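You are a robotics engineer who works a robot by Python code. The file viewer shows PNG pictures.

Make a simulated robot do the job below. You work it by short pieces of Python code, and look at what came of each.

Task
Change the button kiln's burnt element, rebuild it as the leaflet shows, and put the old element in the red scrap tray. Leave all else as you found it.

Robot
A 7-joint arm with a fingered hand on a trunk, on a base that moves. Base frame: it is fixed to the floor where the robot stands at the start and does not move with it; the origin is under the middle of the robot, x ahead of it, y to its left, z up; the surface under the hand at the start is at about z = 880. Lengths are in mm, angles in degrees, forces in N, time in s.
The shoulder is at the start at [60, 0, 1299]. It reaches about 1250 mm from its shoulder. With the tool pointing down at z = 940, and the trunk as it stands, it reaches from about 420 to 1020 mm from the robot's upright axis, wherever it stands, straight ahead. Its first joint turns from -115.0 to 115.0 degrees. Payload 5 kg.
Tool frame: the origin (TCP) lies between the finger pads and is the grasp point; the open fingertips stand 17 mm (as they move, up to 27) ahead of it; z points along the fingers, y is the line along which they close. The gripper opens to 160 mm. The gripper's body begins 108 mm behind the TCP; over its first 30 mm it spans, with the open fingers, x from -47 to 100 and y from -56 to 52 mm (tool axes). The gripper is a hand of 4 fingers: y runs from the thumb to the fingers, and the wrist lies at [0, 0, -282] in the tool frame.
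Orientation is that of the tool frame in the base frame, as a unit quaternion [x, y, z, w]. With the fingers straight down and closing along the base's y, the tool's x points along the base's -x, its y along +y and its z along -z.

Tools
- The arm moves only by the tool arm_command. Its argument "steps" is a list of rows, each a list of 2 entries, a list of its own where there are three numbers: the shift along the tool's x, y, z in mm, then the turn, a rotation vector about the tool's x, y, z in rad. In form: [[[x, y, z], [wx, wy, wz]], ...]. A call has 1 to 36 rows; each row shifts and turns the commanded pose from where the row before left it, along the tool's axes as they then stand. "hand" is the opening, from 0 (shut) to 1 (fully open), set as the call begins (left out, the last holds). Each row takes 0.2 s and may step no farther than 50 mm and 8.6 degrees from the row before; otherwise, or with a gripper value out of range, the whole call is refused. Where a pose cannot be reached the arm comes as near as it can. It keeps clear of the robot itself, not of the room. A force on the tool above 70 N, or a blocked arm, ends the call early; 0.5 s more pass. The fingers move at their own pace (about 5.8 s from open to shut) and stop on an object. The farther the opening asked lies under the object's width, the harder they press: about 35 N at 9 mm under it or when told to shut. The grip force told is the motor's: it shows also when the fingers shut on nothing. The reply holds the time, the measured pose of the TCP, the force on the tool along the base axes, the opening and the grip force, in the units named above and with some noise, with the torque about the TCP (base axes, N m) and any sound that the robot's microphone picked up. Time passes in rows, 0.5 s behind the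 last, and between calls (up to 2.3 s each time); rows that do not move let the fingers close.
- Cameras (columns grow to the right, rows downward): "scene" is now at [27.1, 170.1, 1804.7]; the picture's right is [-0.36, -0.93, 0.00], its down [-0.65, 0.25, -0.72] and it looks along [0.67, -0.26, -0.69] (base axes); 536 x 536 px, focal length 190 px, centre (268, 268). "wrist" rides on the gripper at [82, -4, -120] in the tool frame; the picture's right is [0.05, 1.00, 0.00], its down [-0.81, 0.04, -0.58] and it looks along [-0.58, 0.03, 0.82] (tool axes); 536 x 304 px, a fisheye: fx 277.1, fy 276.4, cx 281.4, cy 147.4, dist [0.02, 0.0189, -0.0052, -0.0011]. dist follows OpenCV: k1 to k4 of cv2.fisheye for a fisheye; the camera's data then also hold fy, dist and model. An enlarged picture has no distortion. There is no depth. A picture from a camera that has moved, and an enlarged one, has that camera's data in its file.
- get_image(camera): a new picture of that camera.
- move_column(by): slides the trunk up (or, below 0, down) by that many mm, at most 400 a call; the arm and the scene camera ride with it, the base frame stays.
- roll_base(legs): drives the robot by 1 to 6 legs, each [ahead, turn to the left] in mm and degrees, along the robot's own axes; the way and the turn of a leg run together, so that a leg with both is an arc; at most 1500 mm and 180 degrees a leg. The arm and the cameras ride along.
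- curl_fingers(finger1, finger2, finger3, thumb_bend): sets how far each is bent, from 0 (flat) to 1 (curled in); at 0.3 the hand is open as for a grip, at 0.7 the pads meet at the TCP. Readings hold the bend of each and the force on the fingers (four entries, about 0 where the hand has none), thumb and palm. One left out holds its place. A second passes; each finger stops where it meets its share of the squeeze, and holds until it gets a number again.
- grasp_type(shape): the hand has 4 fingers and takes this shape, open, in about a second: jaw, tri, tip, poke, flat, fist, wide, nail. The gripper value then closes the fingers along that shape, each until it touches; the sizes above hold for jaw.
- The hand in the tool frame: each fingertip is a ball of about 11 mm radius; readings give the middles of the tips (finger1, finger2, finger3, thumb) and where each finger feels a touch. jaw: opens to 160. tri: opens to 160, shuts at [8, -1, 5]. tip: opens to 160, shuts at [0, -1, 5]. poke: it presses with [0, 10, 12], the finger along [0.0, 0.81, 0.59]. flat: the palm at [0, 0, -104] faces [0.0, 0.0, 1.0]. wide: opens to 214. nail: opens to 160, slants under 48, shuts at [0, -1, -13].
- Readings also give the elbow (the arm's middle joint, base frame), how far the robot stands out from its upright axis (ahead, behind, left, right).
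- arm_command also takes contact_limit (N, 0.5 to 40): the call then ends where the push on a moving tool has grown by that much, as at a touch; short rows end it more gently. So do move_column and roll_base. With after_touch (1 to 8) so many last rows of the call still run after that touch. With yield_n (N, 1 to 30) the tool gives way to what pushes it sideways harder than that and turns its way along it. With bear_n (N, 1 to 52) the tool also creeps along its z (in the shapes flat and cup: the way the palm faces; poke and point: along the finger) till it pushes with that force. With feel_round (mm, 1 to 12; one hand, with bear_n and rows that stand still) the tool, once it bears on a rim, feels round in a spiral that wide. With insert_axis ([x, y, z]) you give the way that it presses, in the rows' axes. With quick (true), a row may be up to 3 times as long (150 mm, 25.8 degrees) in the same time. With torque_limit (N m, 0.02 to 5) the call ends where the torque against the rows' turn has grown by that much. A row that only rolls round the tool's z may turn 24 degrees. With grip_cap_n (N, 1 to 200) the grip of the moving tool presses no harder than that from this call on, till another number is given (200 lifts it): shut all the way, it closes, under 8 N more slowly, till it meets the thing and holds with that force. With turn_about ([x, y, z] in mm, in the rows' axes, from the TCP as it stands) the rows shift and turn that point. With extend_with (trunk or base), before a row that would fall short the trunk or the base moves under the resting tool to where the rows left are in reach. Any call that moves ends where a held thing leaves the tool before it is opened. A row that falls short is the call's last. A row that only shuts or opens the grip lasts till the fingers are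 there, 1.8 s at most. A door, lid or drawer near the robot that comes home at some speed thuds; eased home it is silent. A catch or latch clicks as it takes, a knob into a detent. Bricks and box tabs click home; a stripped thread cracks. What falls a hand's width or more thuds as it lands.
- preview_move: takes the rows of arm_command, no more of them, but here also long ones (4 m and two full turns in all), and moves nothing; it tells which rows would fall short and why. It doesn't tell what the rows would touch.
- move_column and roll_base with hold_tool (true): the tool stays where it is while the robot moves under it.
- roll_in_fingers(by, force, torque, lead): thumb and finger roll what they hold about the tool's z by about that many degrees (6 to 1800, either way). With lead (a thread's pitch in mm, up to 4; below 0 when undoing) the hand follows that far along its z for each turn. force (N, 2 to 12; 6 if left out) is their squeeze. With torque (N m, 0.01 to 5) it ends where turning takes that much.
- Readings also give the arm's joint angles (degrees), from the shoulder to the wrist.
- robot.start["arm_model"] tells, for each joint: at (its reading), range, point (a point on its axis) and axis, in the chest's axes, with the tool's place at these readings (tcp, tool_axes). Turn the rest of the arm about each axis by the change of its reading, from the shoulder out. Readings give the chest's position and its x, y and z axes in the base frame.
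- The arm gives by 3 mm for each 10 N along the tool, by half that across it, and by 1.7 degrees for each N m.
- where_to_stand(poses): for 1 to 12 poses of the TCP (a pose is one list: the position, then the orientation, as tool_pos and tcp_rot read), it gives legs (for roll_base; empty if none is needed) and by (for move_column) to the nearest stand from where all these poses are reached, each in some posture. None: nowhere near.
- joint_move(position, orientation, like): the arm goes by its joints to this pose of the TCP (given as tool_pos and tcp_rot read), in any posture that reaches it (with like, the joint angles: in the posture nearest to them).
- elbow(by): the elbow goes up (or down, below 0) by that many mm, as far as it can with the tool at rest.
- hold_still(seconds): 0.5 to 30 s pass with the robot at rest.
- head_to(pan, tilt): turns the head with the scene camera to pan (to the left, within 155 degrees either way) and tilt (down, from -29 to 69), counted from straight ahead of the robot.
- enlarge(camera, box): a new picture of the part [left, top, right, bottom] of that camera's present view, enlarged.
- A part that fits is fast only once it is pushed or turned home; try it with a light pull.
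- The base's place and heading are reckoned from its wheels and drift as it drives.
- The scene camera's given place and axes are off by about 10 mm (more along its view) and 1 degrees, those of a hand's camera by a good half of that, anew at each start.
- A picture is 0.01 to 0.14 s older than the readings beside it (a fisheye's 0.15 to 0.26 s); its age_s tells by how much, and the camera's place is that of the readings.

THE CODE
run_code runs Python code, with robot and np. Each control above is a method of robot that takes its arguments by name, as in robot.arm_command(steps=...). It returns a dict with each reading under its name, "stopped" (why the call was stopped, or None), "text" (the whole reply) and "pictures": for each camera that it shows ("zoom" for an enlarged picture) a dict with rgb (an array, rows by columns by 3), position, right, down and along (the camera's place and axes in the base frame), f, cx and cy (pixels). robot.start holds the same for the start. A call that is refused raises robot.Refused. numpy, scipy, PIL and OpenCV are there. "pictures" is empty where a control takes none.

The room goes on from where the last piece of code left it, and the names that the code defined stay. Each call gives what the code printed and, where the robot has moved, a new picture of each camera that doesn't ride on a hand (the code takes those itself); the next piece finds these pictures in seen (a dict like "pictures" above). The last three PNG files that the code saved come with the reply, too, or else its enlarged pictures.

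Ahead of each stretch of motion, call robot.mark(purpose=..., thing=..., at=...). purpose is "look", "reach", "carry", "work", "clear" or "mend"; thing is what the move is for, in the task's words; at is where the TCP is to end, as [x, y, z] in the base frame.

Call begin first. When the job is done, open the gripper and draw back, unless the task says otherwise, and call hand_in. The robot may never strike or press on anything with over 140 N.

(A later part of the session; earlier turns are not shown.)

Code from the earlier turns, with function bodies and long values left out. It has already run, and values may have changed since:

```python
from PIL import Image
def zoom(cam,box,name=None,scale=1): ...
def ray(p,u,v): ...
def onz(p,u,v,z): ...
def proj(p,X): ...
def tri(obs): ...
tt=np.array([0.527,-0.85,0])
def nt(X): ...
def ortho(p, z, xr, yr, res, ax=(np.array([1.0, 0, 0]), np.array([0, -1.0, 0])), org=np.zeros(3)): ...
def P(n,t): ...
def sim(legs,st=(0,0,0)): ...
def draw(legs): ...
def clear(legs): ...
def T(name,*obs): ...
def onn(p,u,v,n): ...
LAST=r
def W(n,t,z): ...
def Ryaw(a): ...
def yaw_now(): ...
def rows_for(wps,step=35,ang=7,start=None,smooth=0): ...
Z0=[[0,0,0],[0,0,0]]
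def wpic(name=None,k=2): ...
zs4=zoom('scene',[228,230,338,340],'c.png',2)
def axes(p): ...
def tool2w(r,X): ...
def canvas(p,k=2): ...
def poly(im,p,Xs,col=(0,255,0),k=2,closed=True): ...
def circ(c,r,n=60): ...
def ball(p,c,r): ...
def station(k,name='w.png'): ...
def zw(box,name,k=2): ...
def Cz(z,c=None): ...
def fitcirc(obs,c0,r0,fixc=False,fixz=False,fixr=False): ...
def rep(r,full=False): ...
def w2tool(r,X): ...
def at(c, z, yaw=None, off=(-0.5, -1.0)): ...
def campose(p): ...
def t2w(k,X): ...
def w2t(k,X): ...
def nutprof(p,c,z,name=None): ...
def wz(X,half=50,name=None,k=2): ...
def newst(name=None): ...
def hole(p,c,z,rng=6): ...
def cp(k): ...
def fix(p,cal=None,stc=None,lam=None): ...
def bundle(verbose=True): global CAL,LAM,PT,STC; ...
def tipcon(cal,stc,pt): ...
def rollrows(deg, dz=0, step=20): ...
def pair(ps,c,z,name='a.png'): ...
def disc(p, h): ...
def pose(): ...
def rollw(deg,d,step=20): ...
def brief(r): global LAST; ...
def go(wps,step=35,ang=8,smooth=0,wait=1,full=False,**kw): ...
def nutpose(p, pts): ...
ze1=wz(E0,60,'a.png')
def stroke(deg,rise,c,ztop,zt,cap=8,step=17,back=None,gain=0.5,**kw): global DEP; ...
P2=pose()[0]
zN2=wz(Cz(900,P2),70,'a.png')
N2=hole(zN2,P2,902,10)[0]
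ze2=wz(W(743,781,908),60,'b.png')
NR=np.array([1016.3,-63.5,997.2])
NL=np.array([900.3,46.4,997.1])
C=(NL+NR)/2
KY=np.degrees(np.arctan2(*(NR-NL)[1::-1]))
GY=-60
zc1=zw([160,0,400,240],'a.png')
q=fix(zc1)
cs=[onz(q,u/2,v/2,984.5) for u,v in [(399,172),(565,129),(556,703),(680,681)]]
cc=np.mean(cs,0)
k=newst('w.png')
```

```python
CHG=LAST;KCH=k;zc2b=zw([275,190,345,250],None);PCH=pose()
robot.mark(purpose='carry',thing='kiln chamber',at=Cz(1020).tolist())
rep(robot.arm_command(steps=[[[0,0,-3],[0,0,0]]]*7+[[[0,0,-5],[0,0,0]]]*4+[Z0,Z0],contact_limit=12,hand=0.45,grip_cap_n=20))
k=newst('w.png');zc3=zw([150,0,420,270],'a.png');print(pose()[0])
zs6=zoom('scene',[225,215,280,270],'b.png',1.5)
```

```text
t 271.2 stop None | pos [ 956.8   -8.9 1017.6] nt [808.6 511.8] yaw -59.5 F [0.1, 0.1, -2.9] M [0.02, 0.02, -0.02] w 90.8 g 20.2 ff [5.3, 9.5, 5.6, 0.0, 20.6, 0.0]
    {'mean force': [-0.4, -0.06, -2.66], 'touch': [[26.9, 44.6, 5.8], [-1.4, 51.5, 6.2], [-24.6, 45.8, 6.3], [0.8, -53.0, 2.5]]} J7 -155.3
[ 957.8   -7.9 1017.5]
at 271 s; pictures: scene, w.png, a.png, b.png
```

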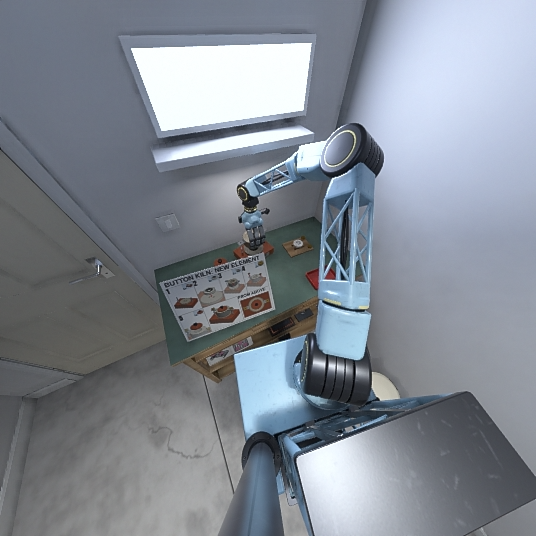

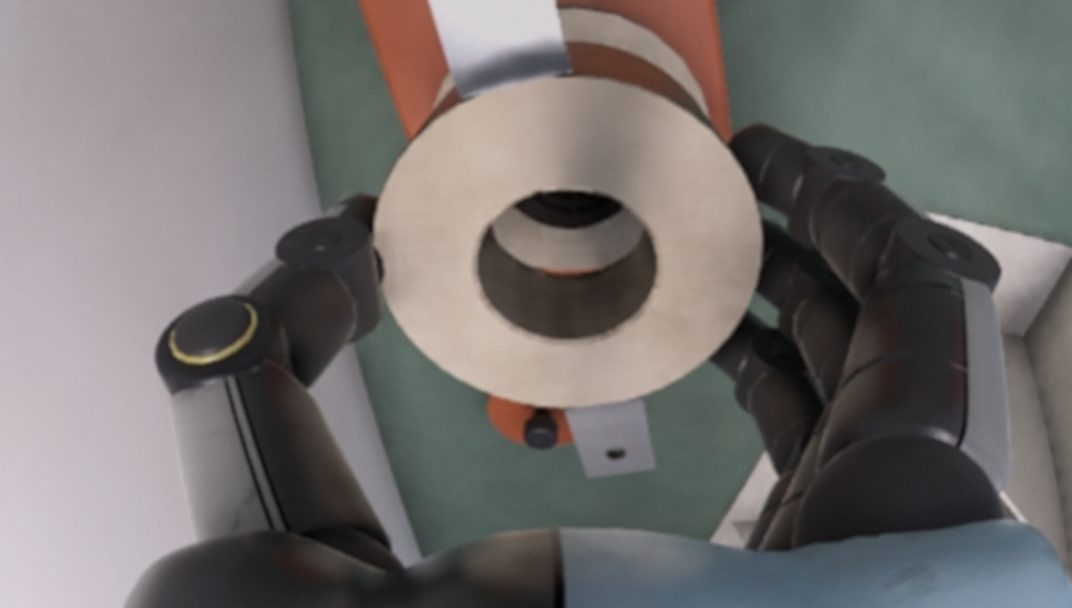

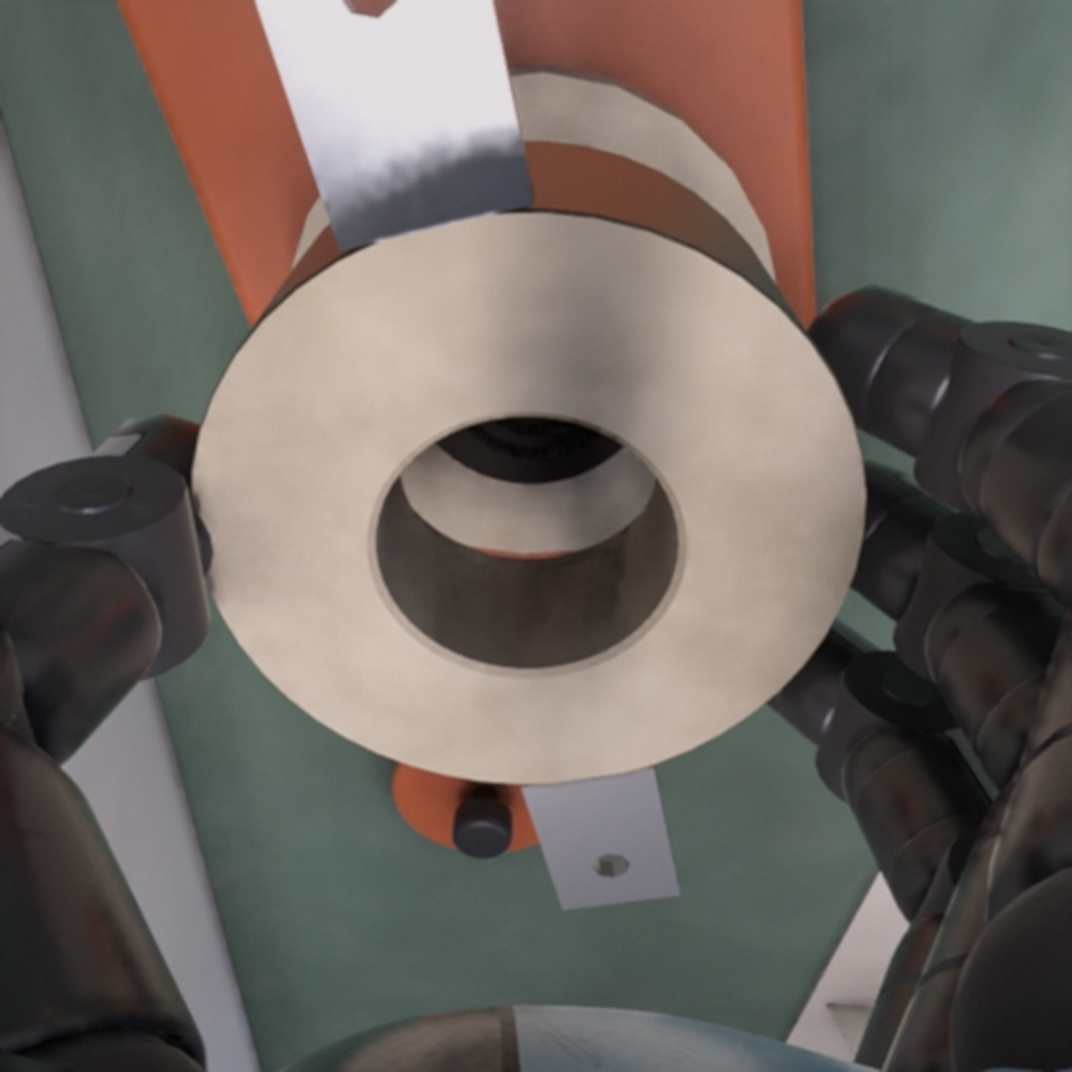

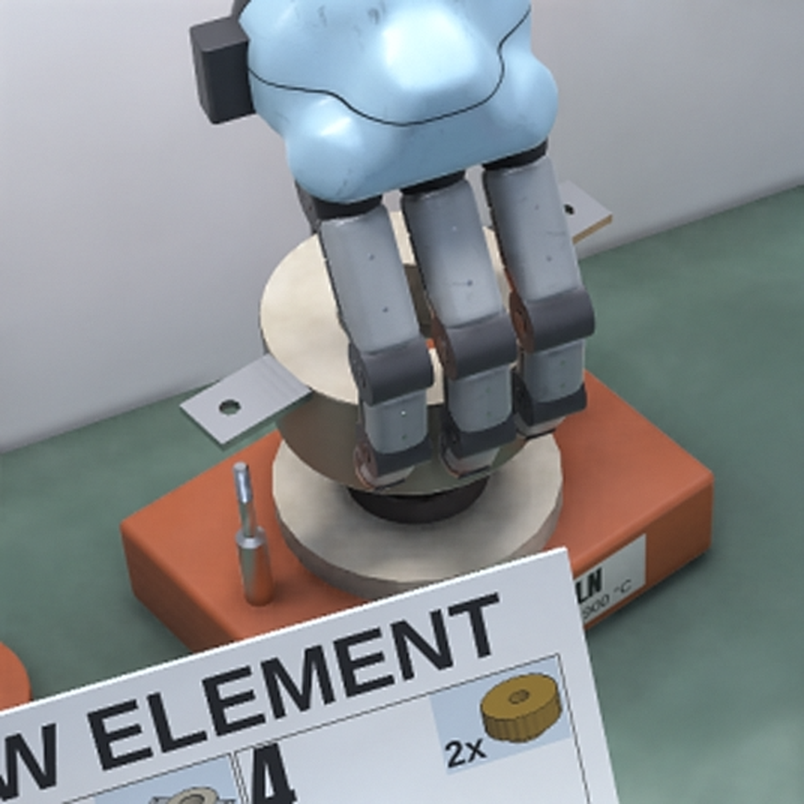

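```python
CPK=W(622,596,0)
robot.mark(purpose='carry',thing='kiln chamber',at=Cz(914,CPK).tolist())
fw=np.array([np.cos(np.radians(KY-90)),np.sin(np.radians(KY-90)),0])
go([(Cz(1026)+fw*65,GY,25),(W(680,585,1005),GY-3),(Cz(975,CPK),GY-5),(Cz(926,CPK),GY-5,18)],step=35,smooth=1,wait=0)
go([(Cz(905,CPK),GY-5)],step=2.5,contact_limit=4,wait=0)
k=newst('w.png');print(pose()[0])
```

```text
t 273.9 stop None | pos [ 842.5 -180.5  924.1] nt [621.  597.4] yaw -65.4 F [0.4, 0.3, -3.1] M [0.03, 0.02, 0.03] w 90.7 g 19.8 ff [5.2, 9.5, 5.5, 0.0, 20.3, 0.0]
    {'touch': [[27.1, 45.1, 5.9], [-1.1, 51.6, 6.5], [-24.8, 45.6, 6.5], [1.3, -52.1, 2.7]]} J7 -147.1
t 275.7 stop stopped in row 7: the force on the tool changed by as much as was asked; the commanded pose now lies on the row's line, as far along as the tool got | pos [ 841.7 -178.3  913.8] nt [621.5 595.1] yaw -64.8 F [-0.8, 0.1, -1.8] M [0.02, -0.04, 0.02] w 90.7 g 20.0 ff [5.3, 9.8, 5.8, 0.1, 20.6, 0.0]
    {'touch': [[27.4, 43.6, 6.5], [-0.3, 51.1, 6.2], [-25.4, 45.4, 5.5], [1.4, -53.0, 4.0]]} J7 -146.8
    ["stopped in row 7: the force on the tool changed by as much as was asked; the commanded pose now lies on the row's line, as far along as the tool got"]
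[ 841.8 -177.3  914.7]
at 276 s; pictures: scene, w.png
```

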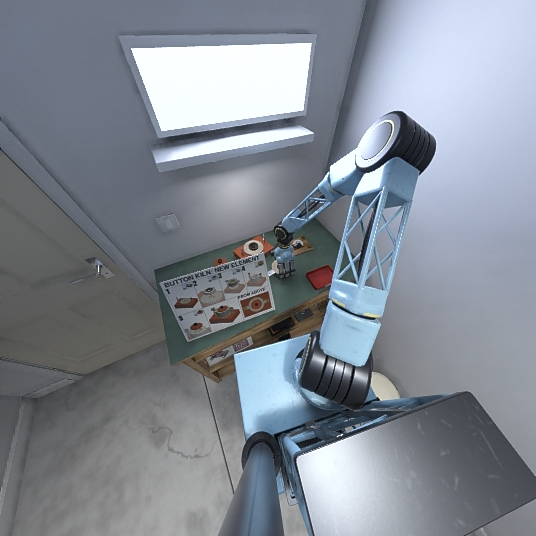

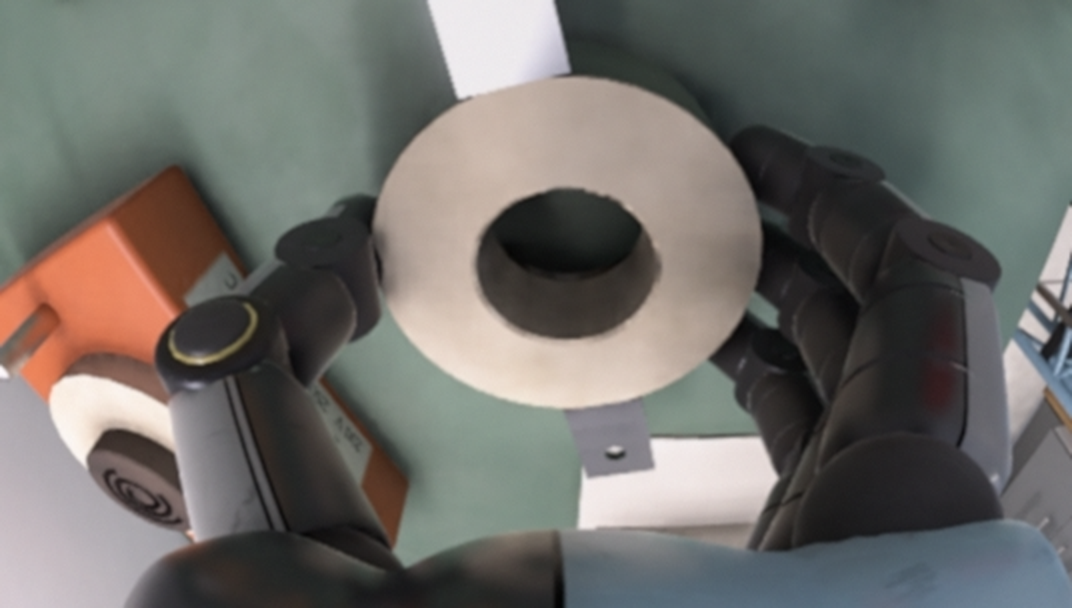

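```python
CHP=LAST;PCHP=pose();KCHP=k
zo1=zw([15,170,115,275],'b.png')
robot.mark(purpose='clear',thing='kiln chamber',at=Cz(975,CPK).tolist())
rep(robot.arm_command(steps=[[[0,0,0.5],[0,0,0]],Z0,Z0],hand=0.8))
robot.mark(purpose='reach',thing='burnt element',at=Cz(960).tolist())
go([(Cz(960,CPK),GY-5,23),(W(670,575,1025),GY-3),(Cz(1025)+fw*40,GY),(Cz(1005),GY)],step=35,smooth=1)
k=newst('w.png');zo2=wz(Cz(950),75,'a.png');KO2=k
print('new top',fitcirc([(ze1,[(207,535),(838,550),(530,864),(300,765),(760,765)]),(ze2,[(219,550),(895,550),(560,321),(350,376),(780,381)])],W(743,781,912),28))
print('new bottom',fitcirc([(ze1,[(525,199),(400,225),(660,233)]),(ze2,[(560,216),(350,268),(760,262),(236,400),(872,390)])],W(743,781,900),28,fixr=True))
```

```text
t 277.8 stop None | pos [ 842.7 -179.7  913.8] nt [621.6 596.8] yaw -64.9 F [0.3, -0.2, -0.6] M [0.01, -0.01, 0.03] w 127.9 g 0.0 ff [0.0, 0.1, 0.0, 0.1, 0.0, 0.0]
    {'mean force': [-0.04, -0.29, -0.18]} J7 -146.9
t 280.6 stop None | pos [ 958.3   -7.2 1005.6] nt [810.8 511.1] yaw -60.2 F [-0.8, -0.1, -0.6] M [-0.01, -0.01, 0.0] w 128.0 g 0.1 ff [0.1, 0.0, 0.0, 0.0, 0.0, 0.0]
    {} J7 -154.9
new top (array([1041.4, -273.7,  916.4]), np.float64(28.54), 0.48)
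new bottom (array([1041.1, -273.9,  903.4]), 28, 0.76)
at 281 s; pictures: scene, b.png, w.png, a.png
```

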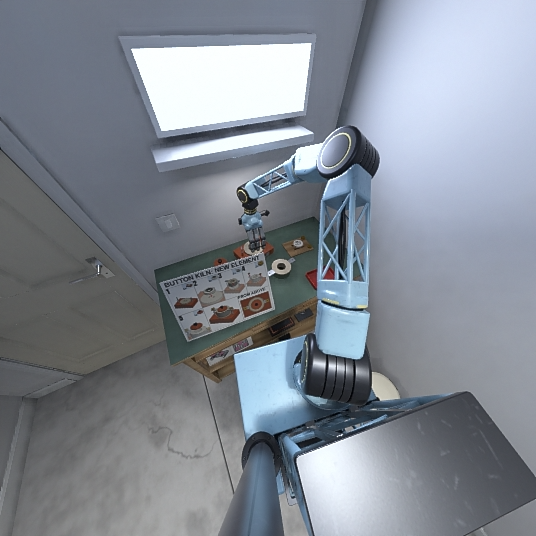

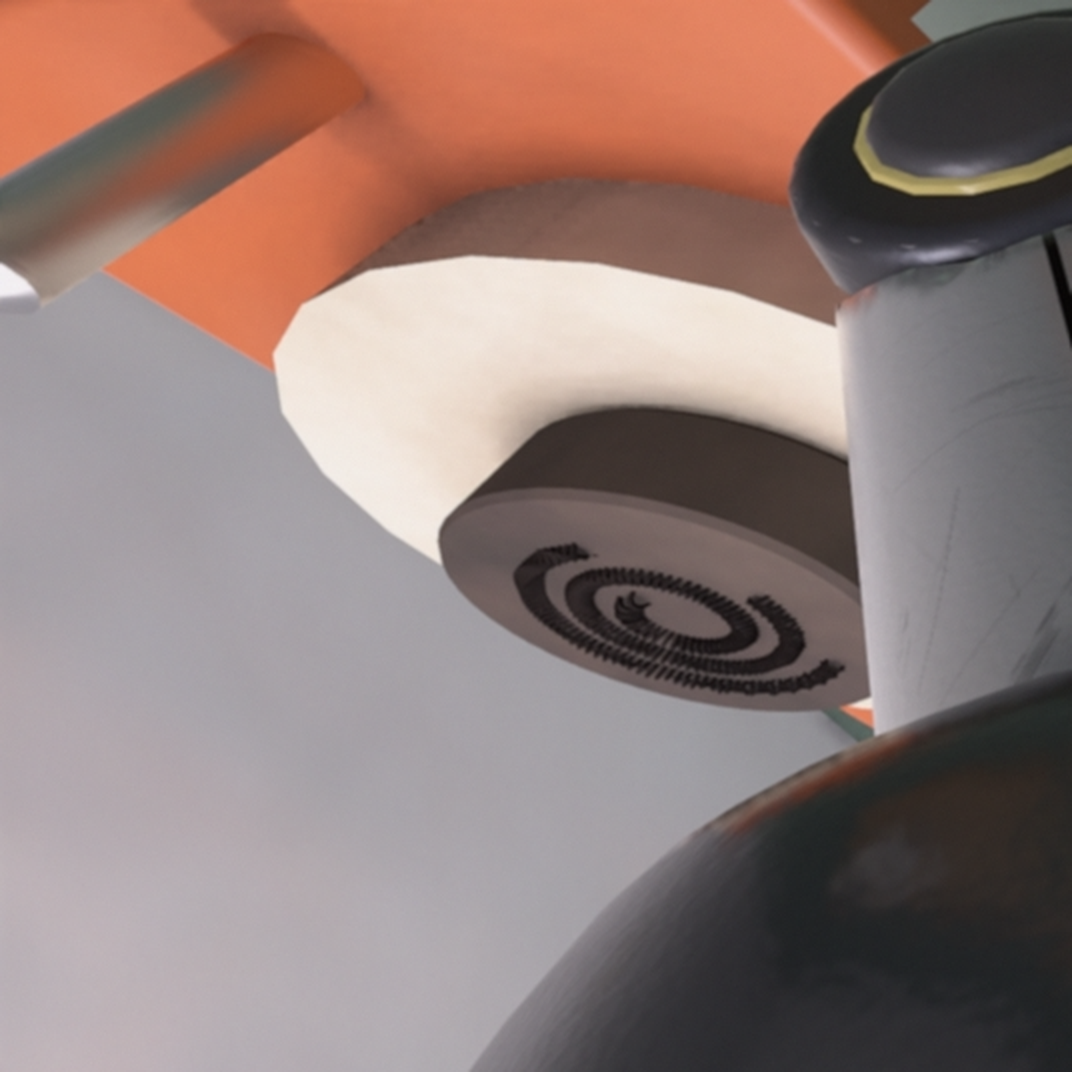

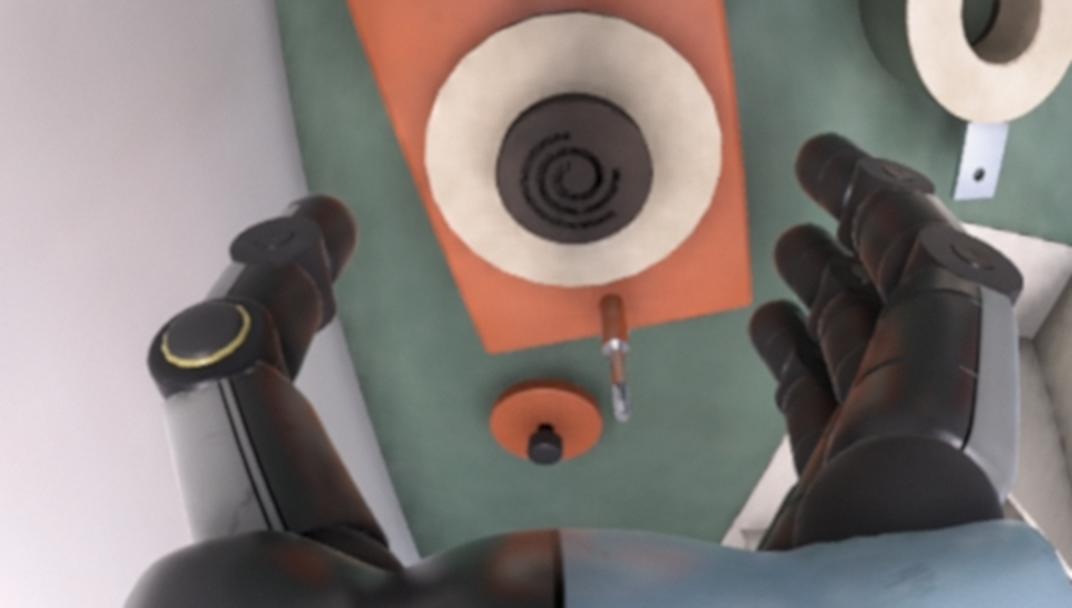

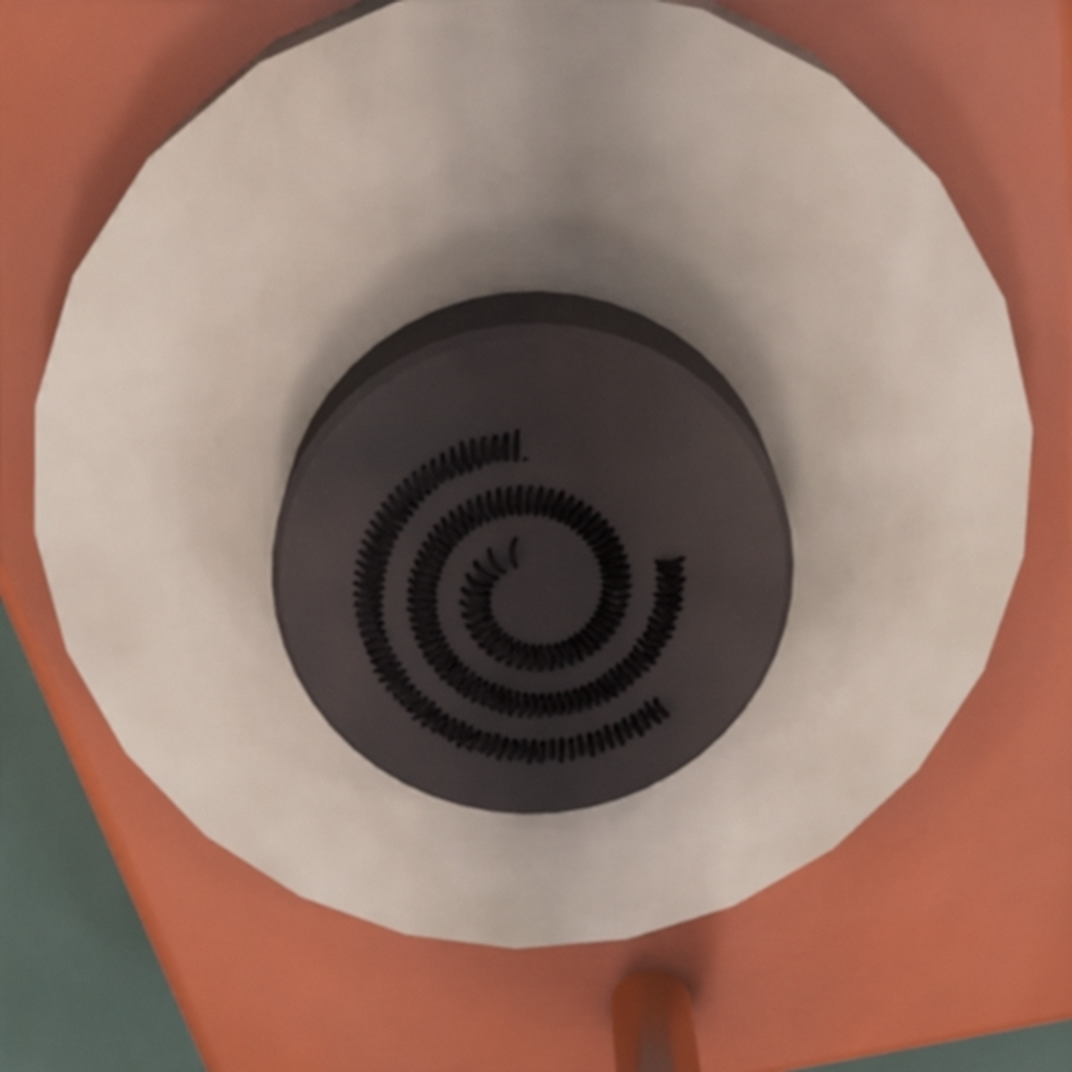

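```python
ot=fitcirc([(zo2,[(272,570),(794,570),(530,814),(360,762),(700,765),(530,323),(400,357)]),(zo1,[(438,540),(540,488),(700,512),(800,555),(780,712),(600,672),(500,622)])],Cz(953),28);print('old top',ot,C)
ob=fitcirc([(zo2,[(530,291),(400,325),(680,335)]),(zo1,[(650,407),(550,426),(800,440)])],Cz(940,ot[0]),28.2,fixr=True,fixc=True);print('old bottom',ob)
print('hearth',fitcirc([(zo2,[(35,403),(1032,428),(521,949),(147,160),(937,176),(207,836),(919,770)]),(zo1,[(273,355),(303,304),(470,256),(591,263),(730,291),(324,474)])],Cz(940),57))
E0=np.array([1041.3,-273.8,917])
def polar(p,c,z):
    im=ortho(fix(p),z,(-32,32),(-32,32),0.08,org=np.array(c));return im
a=polar(zo2,ot[0],ot[0][2]+1.5).copy();b=polar(ze1,E0,918).copy();c_=polar(ze2,E0,918).copy()
Image.fromarray(np.hstack([np.clip(a*2.2,0,255).astype(np.uint8),b])).save('a.png')
def az(v): return np.degrees(np.arctan2(v[1],v[0]))
print('old end',az(onz(fix(zo2),663/2,707/2,ot[0][2]+1.5)-ot[0]),az(onz(fix(zo1),838/2,665/2,ot[0][2]+1.5)-ot[0]),'KY',KY)
print('new end',az(onz(fix(ze1),594/2,350/2,918)-E0),az(onz(fix(ze2),778/2,625/2,918)-E0))
q=fix(ze1);rl=[onz(q,u/2,v/2,903) for u,v in [(686,78),(748,170),(896,406),(951,486),(119,561),(184,636),(405,887)]]
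print('rails',az(rl[4]-rl[0]),az(rl[5]-rl[1]),az(rl[6]-rl[3]),np.linalg.norm(rl[2]-rl[1]),(rl[0]+rl[3]+rl[4]+rl[6])/4)
```

```text
old top (array([957.9,  -8.2, 952.3]), np.float64(28.98), 1.2) [958.3  -8.6 997.2]
old bottom (array([957.9,  -8.2, 939.3]), 28.2, 1.68)
hearth (array([958. ,  -8.1, 939. ]), np.float64(57.55), 1.24)
old end 171.9399596910109 173.8897451808637 KY -43.45321229240222
new end 153.58891239300178 157.28670393146746
rails -59.66743478750381 -59.55005089175244 -59.47887423289855 24.233990286367774 [1041.1 -273.6  903. ]
at 281 s; pictures: a.png
```

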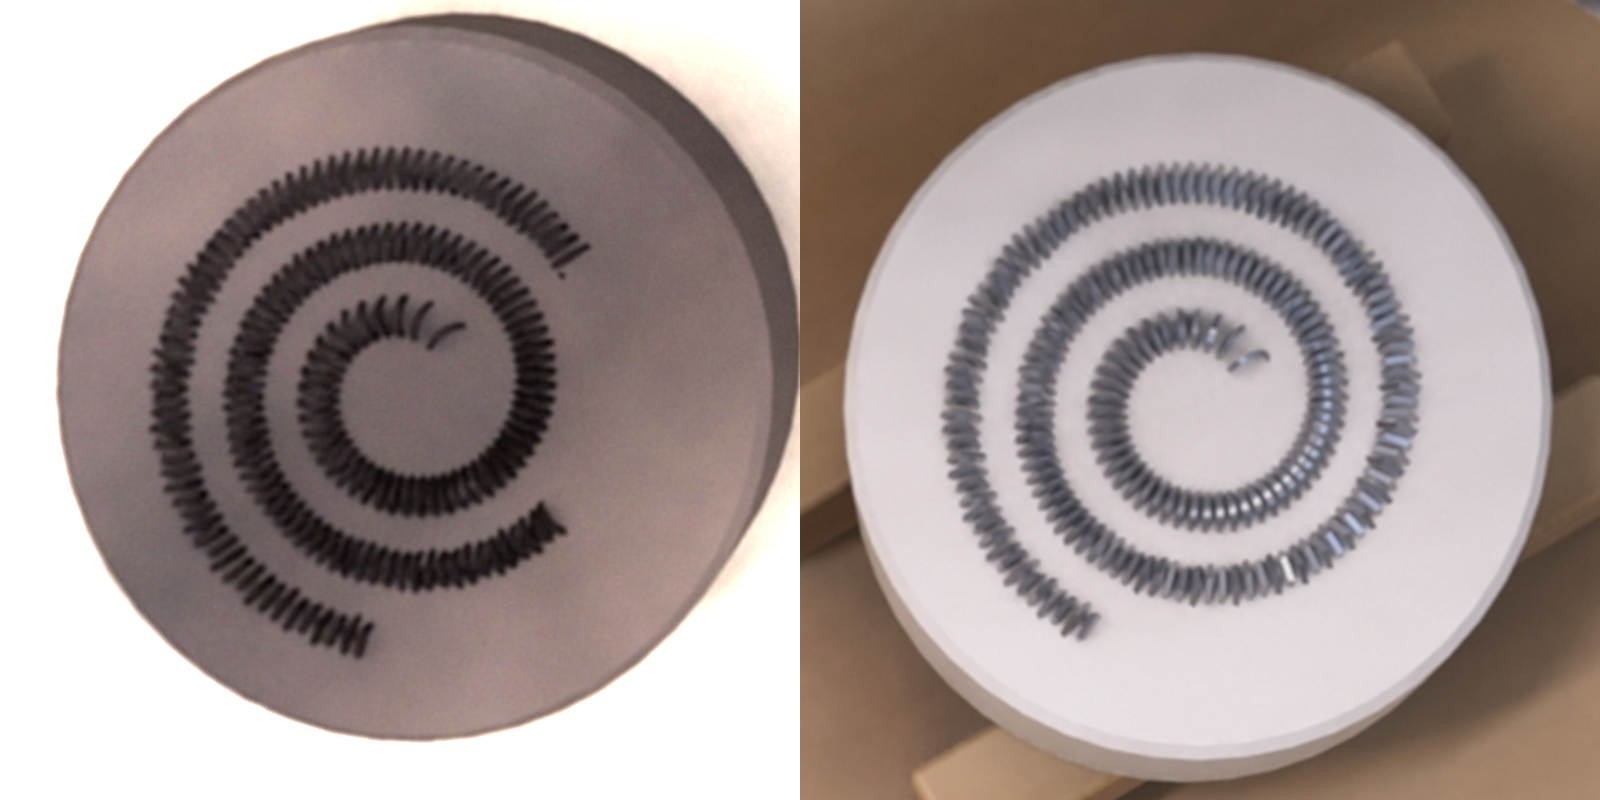

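```python
HC=np.array([958.1,-8.3,939.])
rep(robot.arm_command(steps=rows_for([(at(HC,968,GY,(0,-0.5)),GY)],step=4.5),hand=0.46))
go([(at(HC,952,GY,(0,-0.5)),GY)],step=2,contact_limit=3,wait=0)
k=newst('w.png');print(pose()[0],LAST['fingertips'])
```

```text
t 282.8 stop None | pos [955.4 -10.1 965.3] nt [806.8 512.1] yaw -60.2 F [0.1, 0.2, -0.1] M [-0.01, -0.01, -0.02] w 73.1 g 0.0 ff [0.0, 0.0, 0.0, 0.0, 0.0, 0.1]
    {} J7 -153.5
t 284.5 stop stopped in row 6: the force on the tool changed by as much as was asked; the commanded pose now lies on the row's line, as far along as the tool got | pos [957.2  -6.8 959.1] nt [810.  510.2] yaw -60.1 F [-0.3, 0.9, 0.8] M [-0.01, 0.1, 0.03] w 73.6 g 0.0 ff [0.0, 0.0, 1.1, 0.1, 0.0, 0.1]
    {'touch': [None, None, [-26.3, 46.9, 19.0], None]} J7 -153.5
    ["stopped in row 6: the force on the tool changed by as much as was asked; the commanded pose now lies on the row's line, as far along as the tool got"]
[958.6  -7.3 958.3] [[29.7, 47.0, 5.7], [0.1, 46.7, 6.0], [-30.5, 48.2, 6.6], [0.5, -50.3, 3.8]]
at 285 s; pictures: scene, w.png
```

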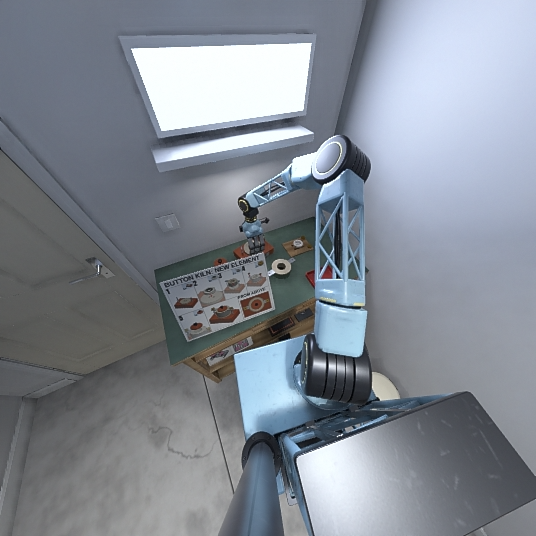

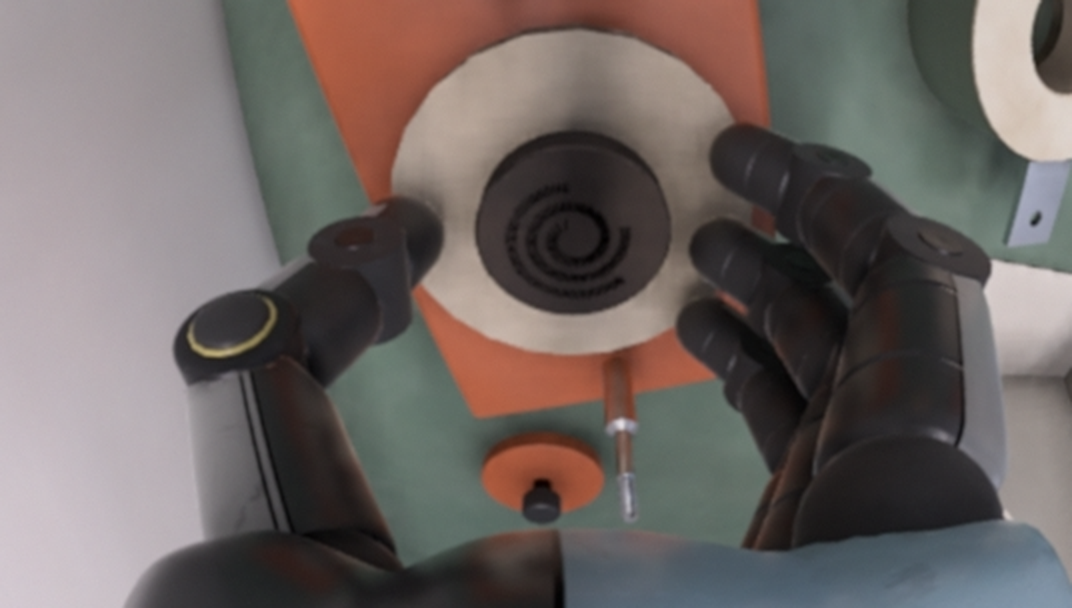

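```python
zo3=wz(Cz(950),70);KO3=k
rep(robot.arm_command(steps=[Z0]*3,hand=0.1,grip_cap_n=30))
k=newst('w.png');zo4=wz(Cz(950),90,'a.png');KO4=k;print(pose()[0],LAST['fingertips'])
```

```text
t 286.3 stop None | pos [960.   -6.5 958.4] nt [812.6 511.4] yaw -59.6 F [5.5, 3.8, 0.2] M [-0.05, 0.17, -0.01] w 41.6 g 29.9 ff [6.4, 12.7, 3.2, 0.0, 28.3, 0.0]
    {'mean force': [1.99, 1.19, 1.21], 'touch': [[23.5, 20.3, 6.1], [-0.3, 32.9, 9.9], [-23.7, 17.4, 4.6], [1.2, -26.3, 4.7]]} J7 -153.7
[960.2  -5.6 958.6] [[29.8, 24.8, 6.0], [0.2, 38.8, 5.6], [-29.7, 20.3, 4.5], [0.6, -33.7, 4.2]]
at 286 s; pictures: scene, w.png, a.png
```

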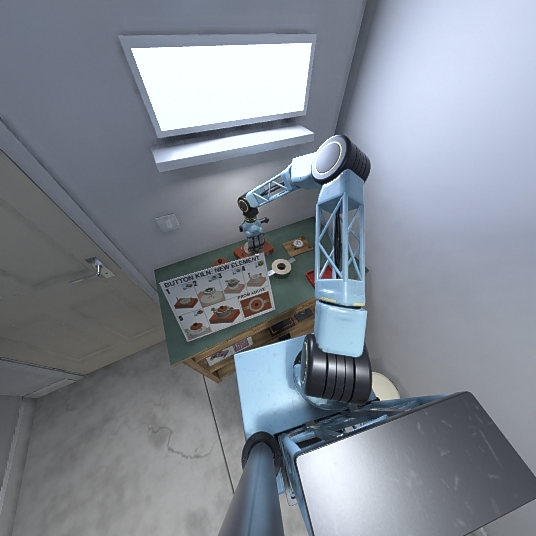

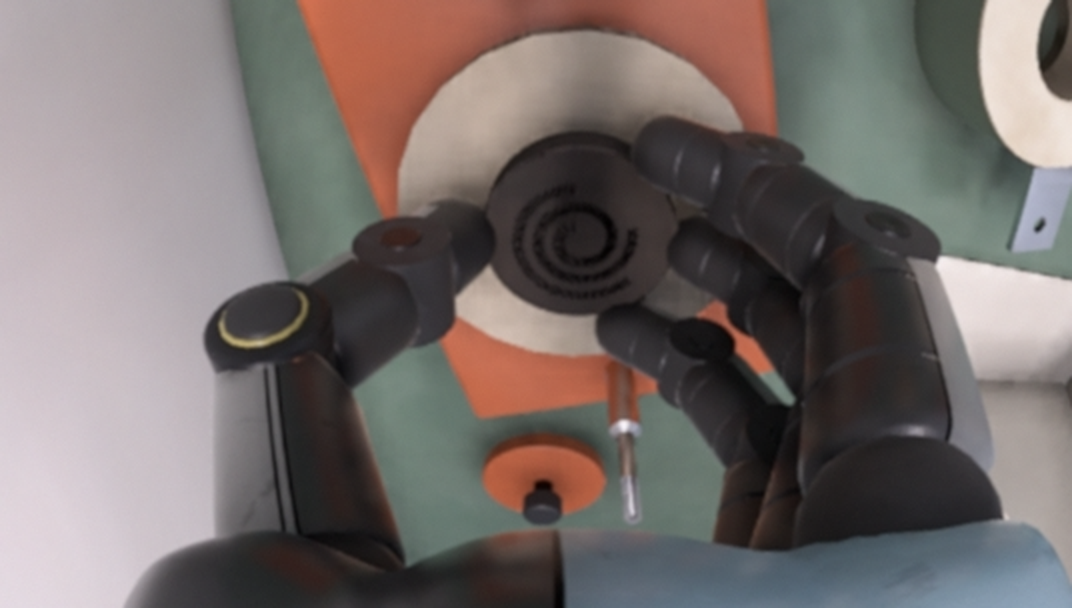

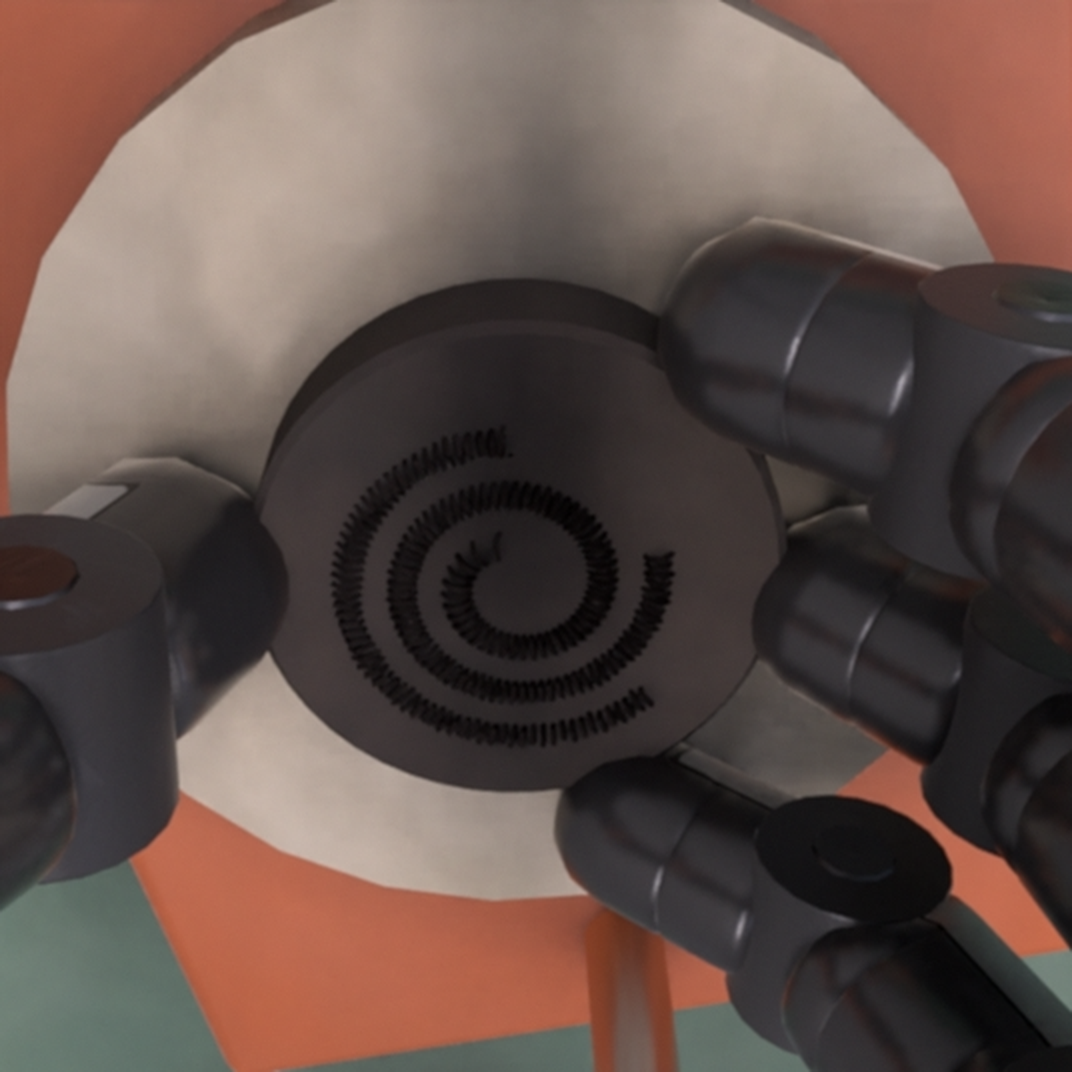

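```python
robot.mark(purpose='work',thing='burnt element',at=Cz(985).tolist())
rep(robot.arm_command(steps=[[[0,-1.2,-0.6],[0,0,0]]]+[[[0,0,-1.2],[0,0,0]]]*5+[Z0,Z0],contact_limit=18))
k=newst('w.png');z_=wz(Cz(955),90,'a.png');print(pose()[0],LAST['fingertips'])
```

```text
t 288.1 stop None | pos [960.2  -7.8 963.6] nt [812.1 512.7] yaw -59.6 F [2.4, 1.9, -2.6] M [0.04, -0.08, 0.0] w 41.2 g 30.0 ff [8.3, 11.2, 3.9, 0.0, 27.7, 0.0]
    {'mean force': [2.56, 3.0, -1.71], 'touch': [[23.3, 21.0, 5.5], [0.6, 32.0, 6.8], [-23.3, 17.0, 5.1], [0.7, -24.1, 4.9]], 'heard': 'pop'} J7 -153.7
    ['heard: pop']
[960.1  -5.9 963.5] [[30.3, 26.0, 5.4], [-0.5, 39.5, 6.5], [-30.3, 21.5, 4.5], [0.1, -33.4, 3.8]]
at 288 s; pictures: scene, w.png, a.png
```

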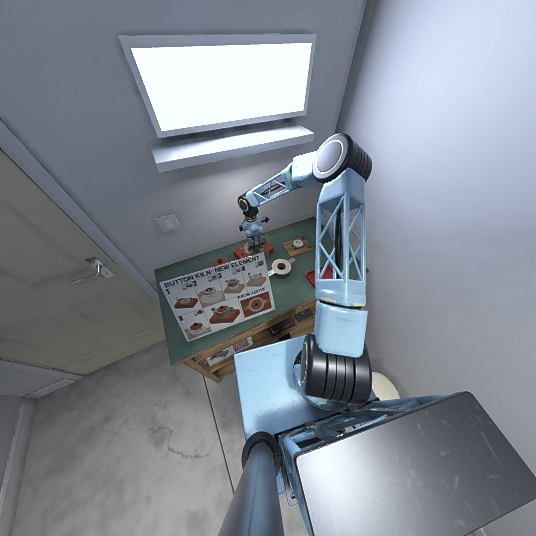

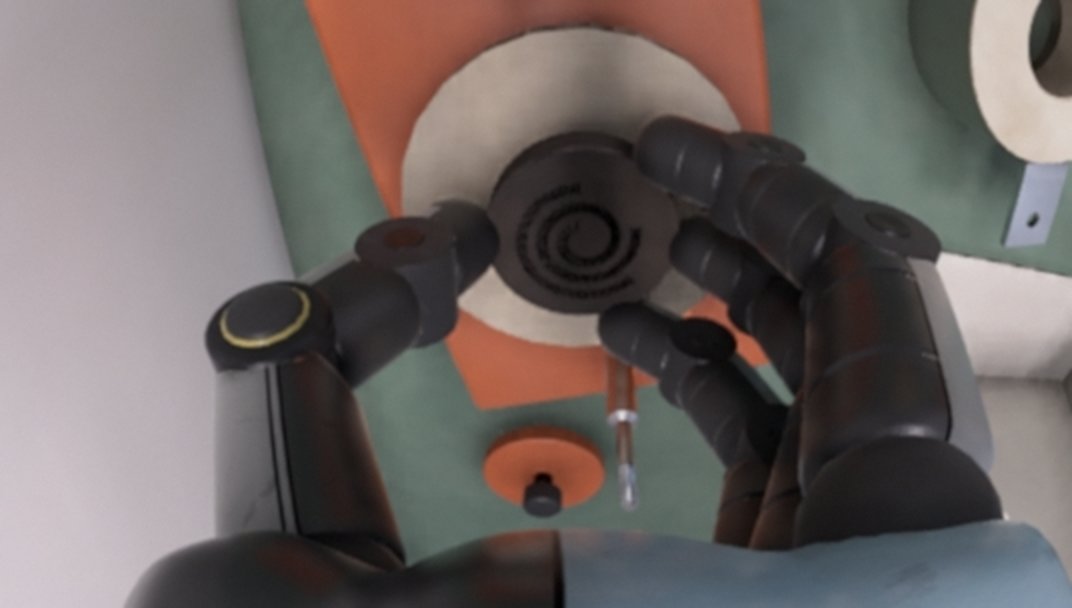

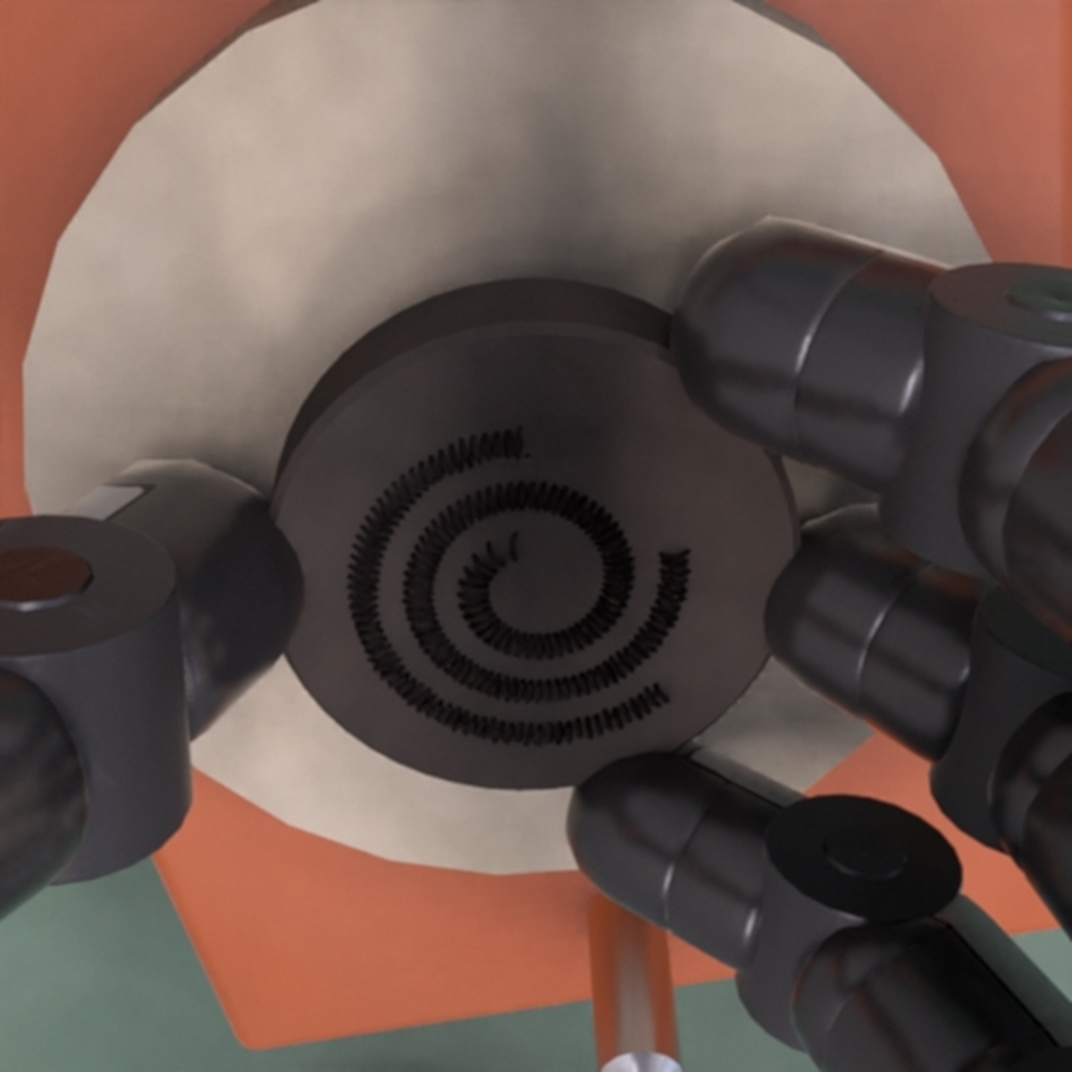

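```python
q=fix(zs4);tc=[nt(onz(q,u/2,v/2,905)) for u,v in [(718,574),(908,501),(1004,626),(803,717)]];print(tc)
TR=W(*np.mean(tc,0));print(TR,nt(TR))
robot.mark(purpose='carry',thing='burnt element',at=Cz(913,TR).tolist())
p0=pose()[0]
go([(p0+[0.4,0.4,12],None,3),(Cz(1000,p0),None,12),(Cz(1010,p0)+fw*70+tt*35,GY-10,25)],contact_limit=None) if False else None
go([(p0+[0.4,0.4,13],None,3)],contact_limit=10,wait=0)
if not LAST['stopped']:
    go([(Cz(1000,p0),None,12),(Cz(1015,p0)+fw*60+tt*60,GY-12,25)],smooth=1)
k=newst('w.png');zh1=wz(HC,70,'a.png');KH1=k
zs6=zoom('scene',[232,215,297,280],'b.png',2)
```

```text
[array([538.8, 703.6, 905. ]), array([530.5, 845.3, 905. ]), array([428. , 843.4, 905. ]), array([431.7, 695.2, 905. ])]
[ 816.7 -401.9  905. ] [482.4 772.  905. ]
t 289.5 stop None | pos [958.8  -5.9 978.9] nt [811.9 510.3] yaw -59.7 F [-0.4, 0.3, -0.6] M [0.02, 0.0, 0.01] w 41.2 g 29.6 ff [9.0, 12.6, 4.1, 0.0, 26.4, 0.0]
    {'touch': [[23.2, 21.1, 5.5], [0.5, 32.2, 7.0], [-23.5, 18.1, 5.7], [2.0, -24.1, 3.4]]} J7 -154.2
t 291.1 stop None | pos [ 948.7 -104.1 1014. ] nt [751.5 588.4] yaw -72.2 F [0.1, -0.3, -0.5] M [-0.03, 0.05, -0.02] w 41.2 g 30.4 ff [9.1, 12.8, 4.0, 0.1, 26.4, 0.0]
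    {'touch': [[23.7, 21.6, 6.8], [1.0, 32.1, 7.6], [-23.0, 17.4, 5.4], [0.9, -24.3, 4.3]]} J7 -150.0
at 291 s; pictures: scene, w.png, a.png, b.png
```

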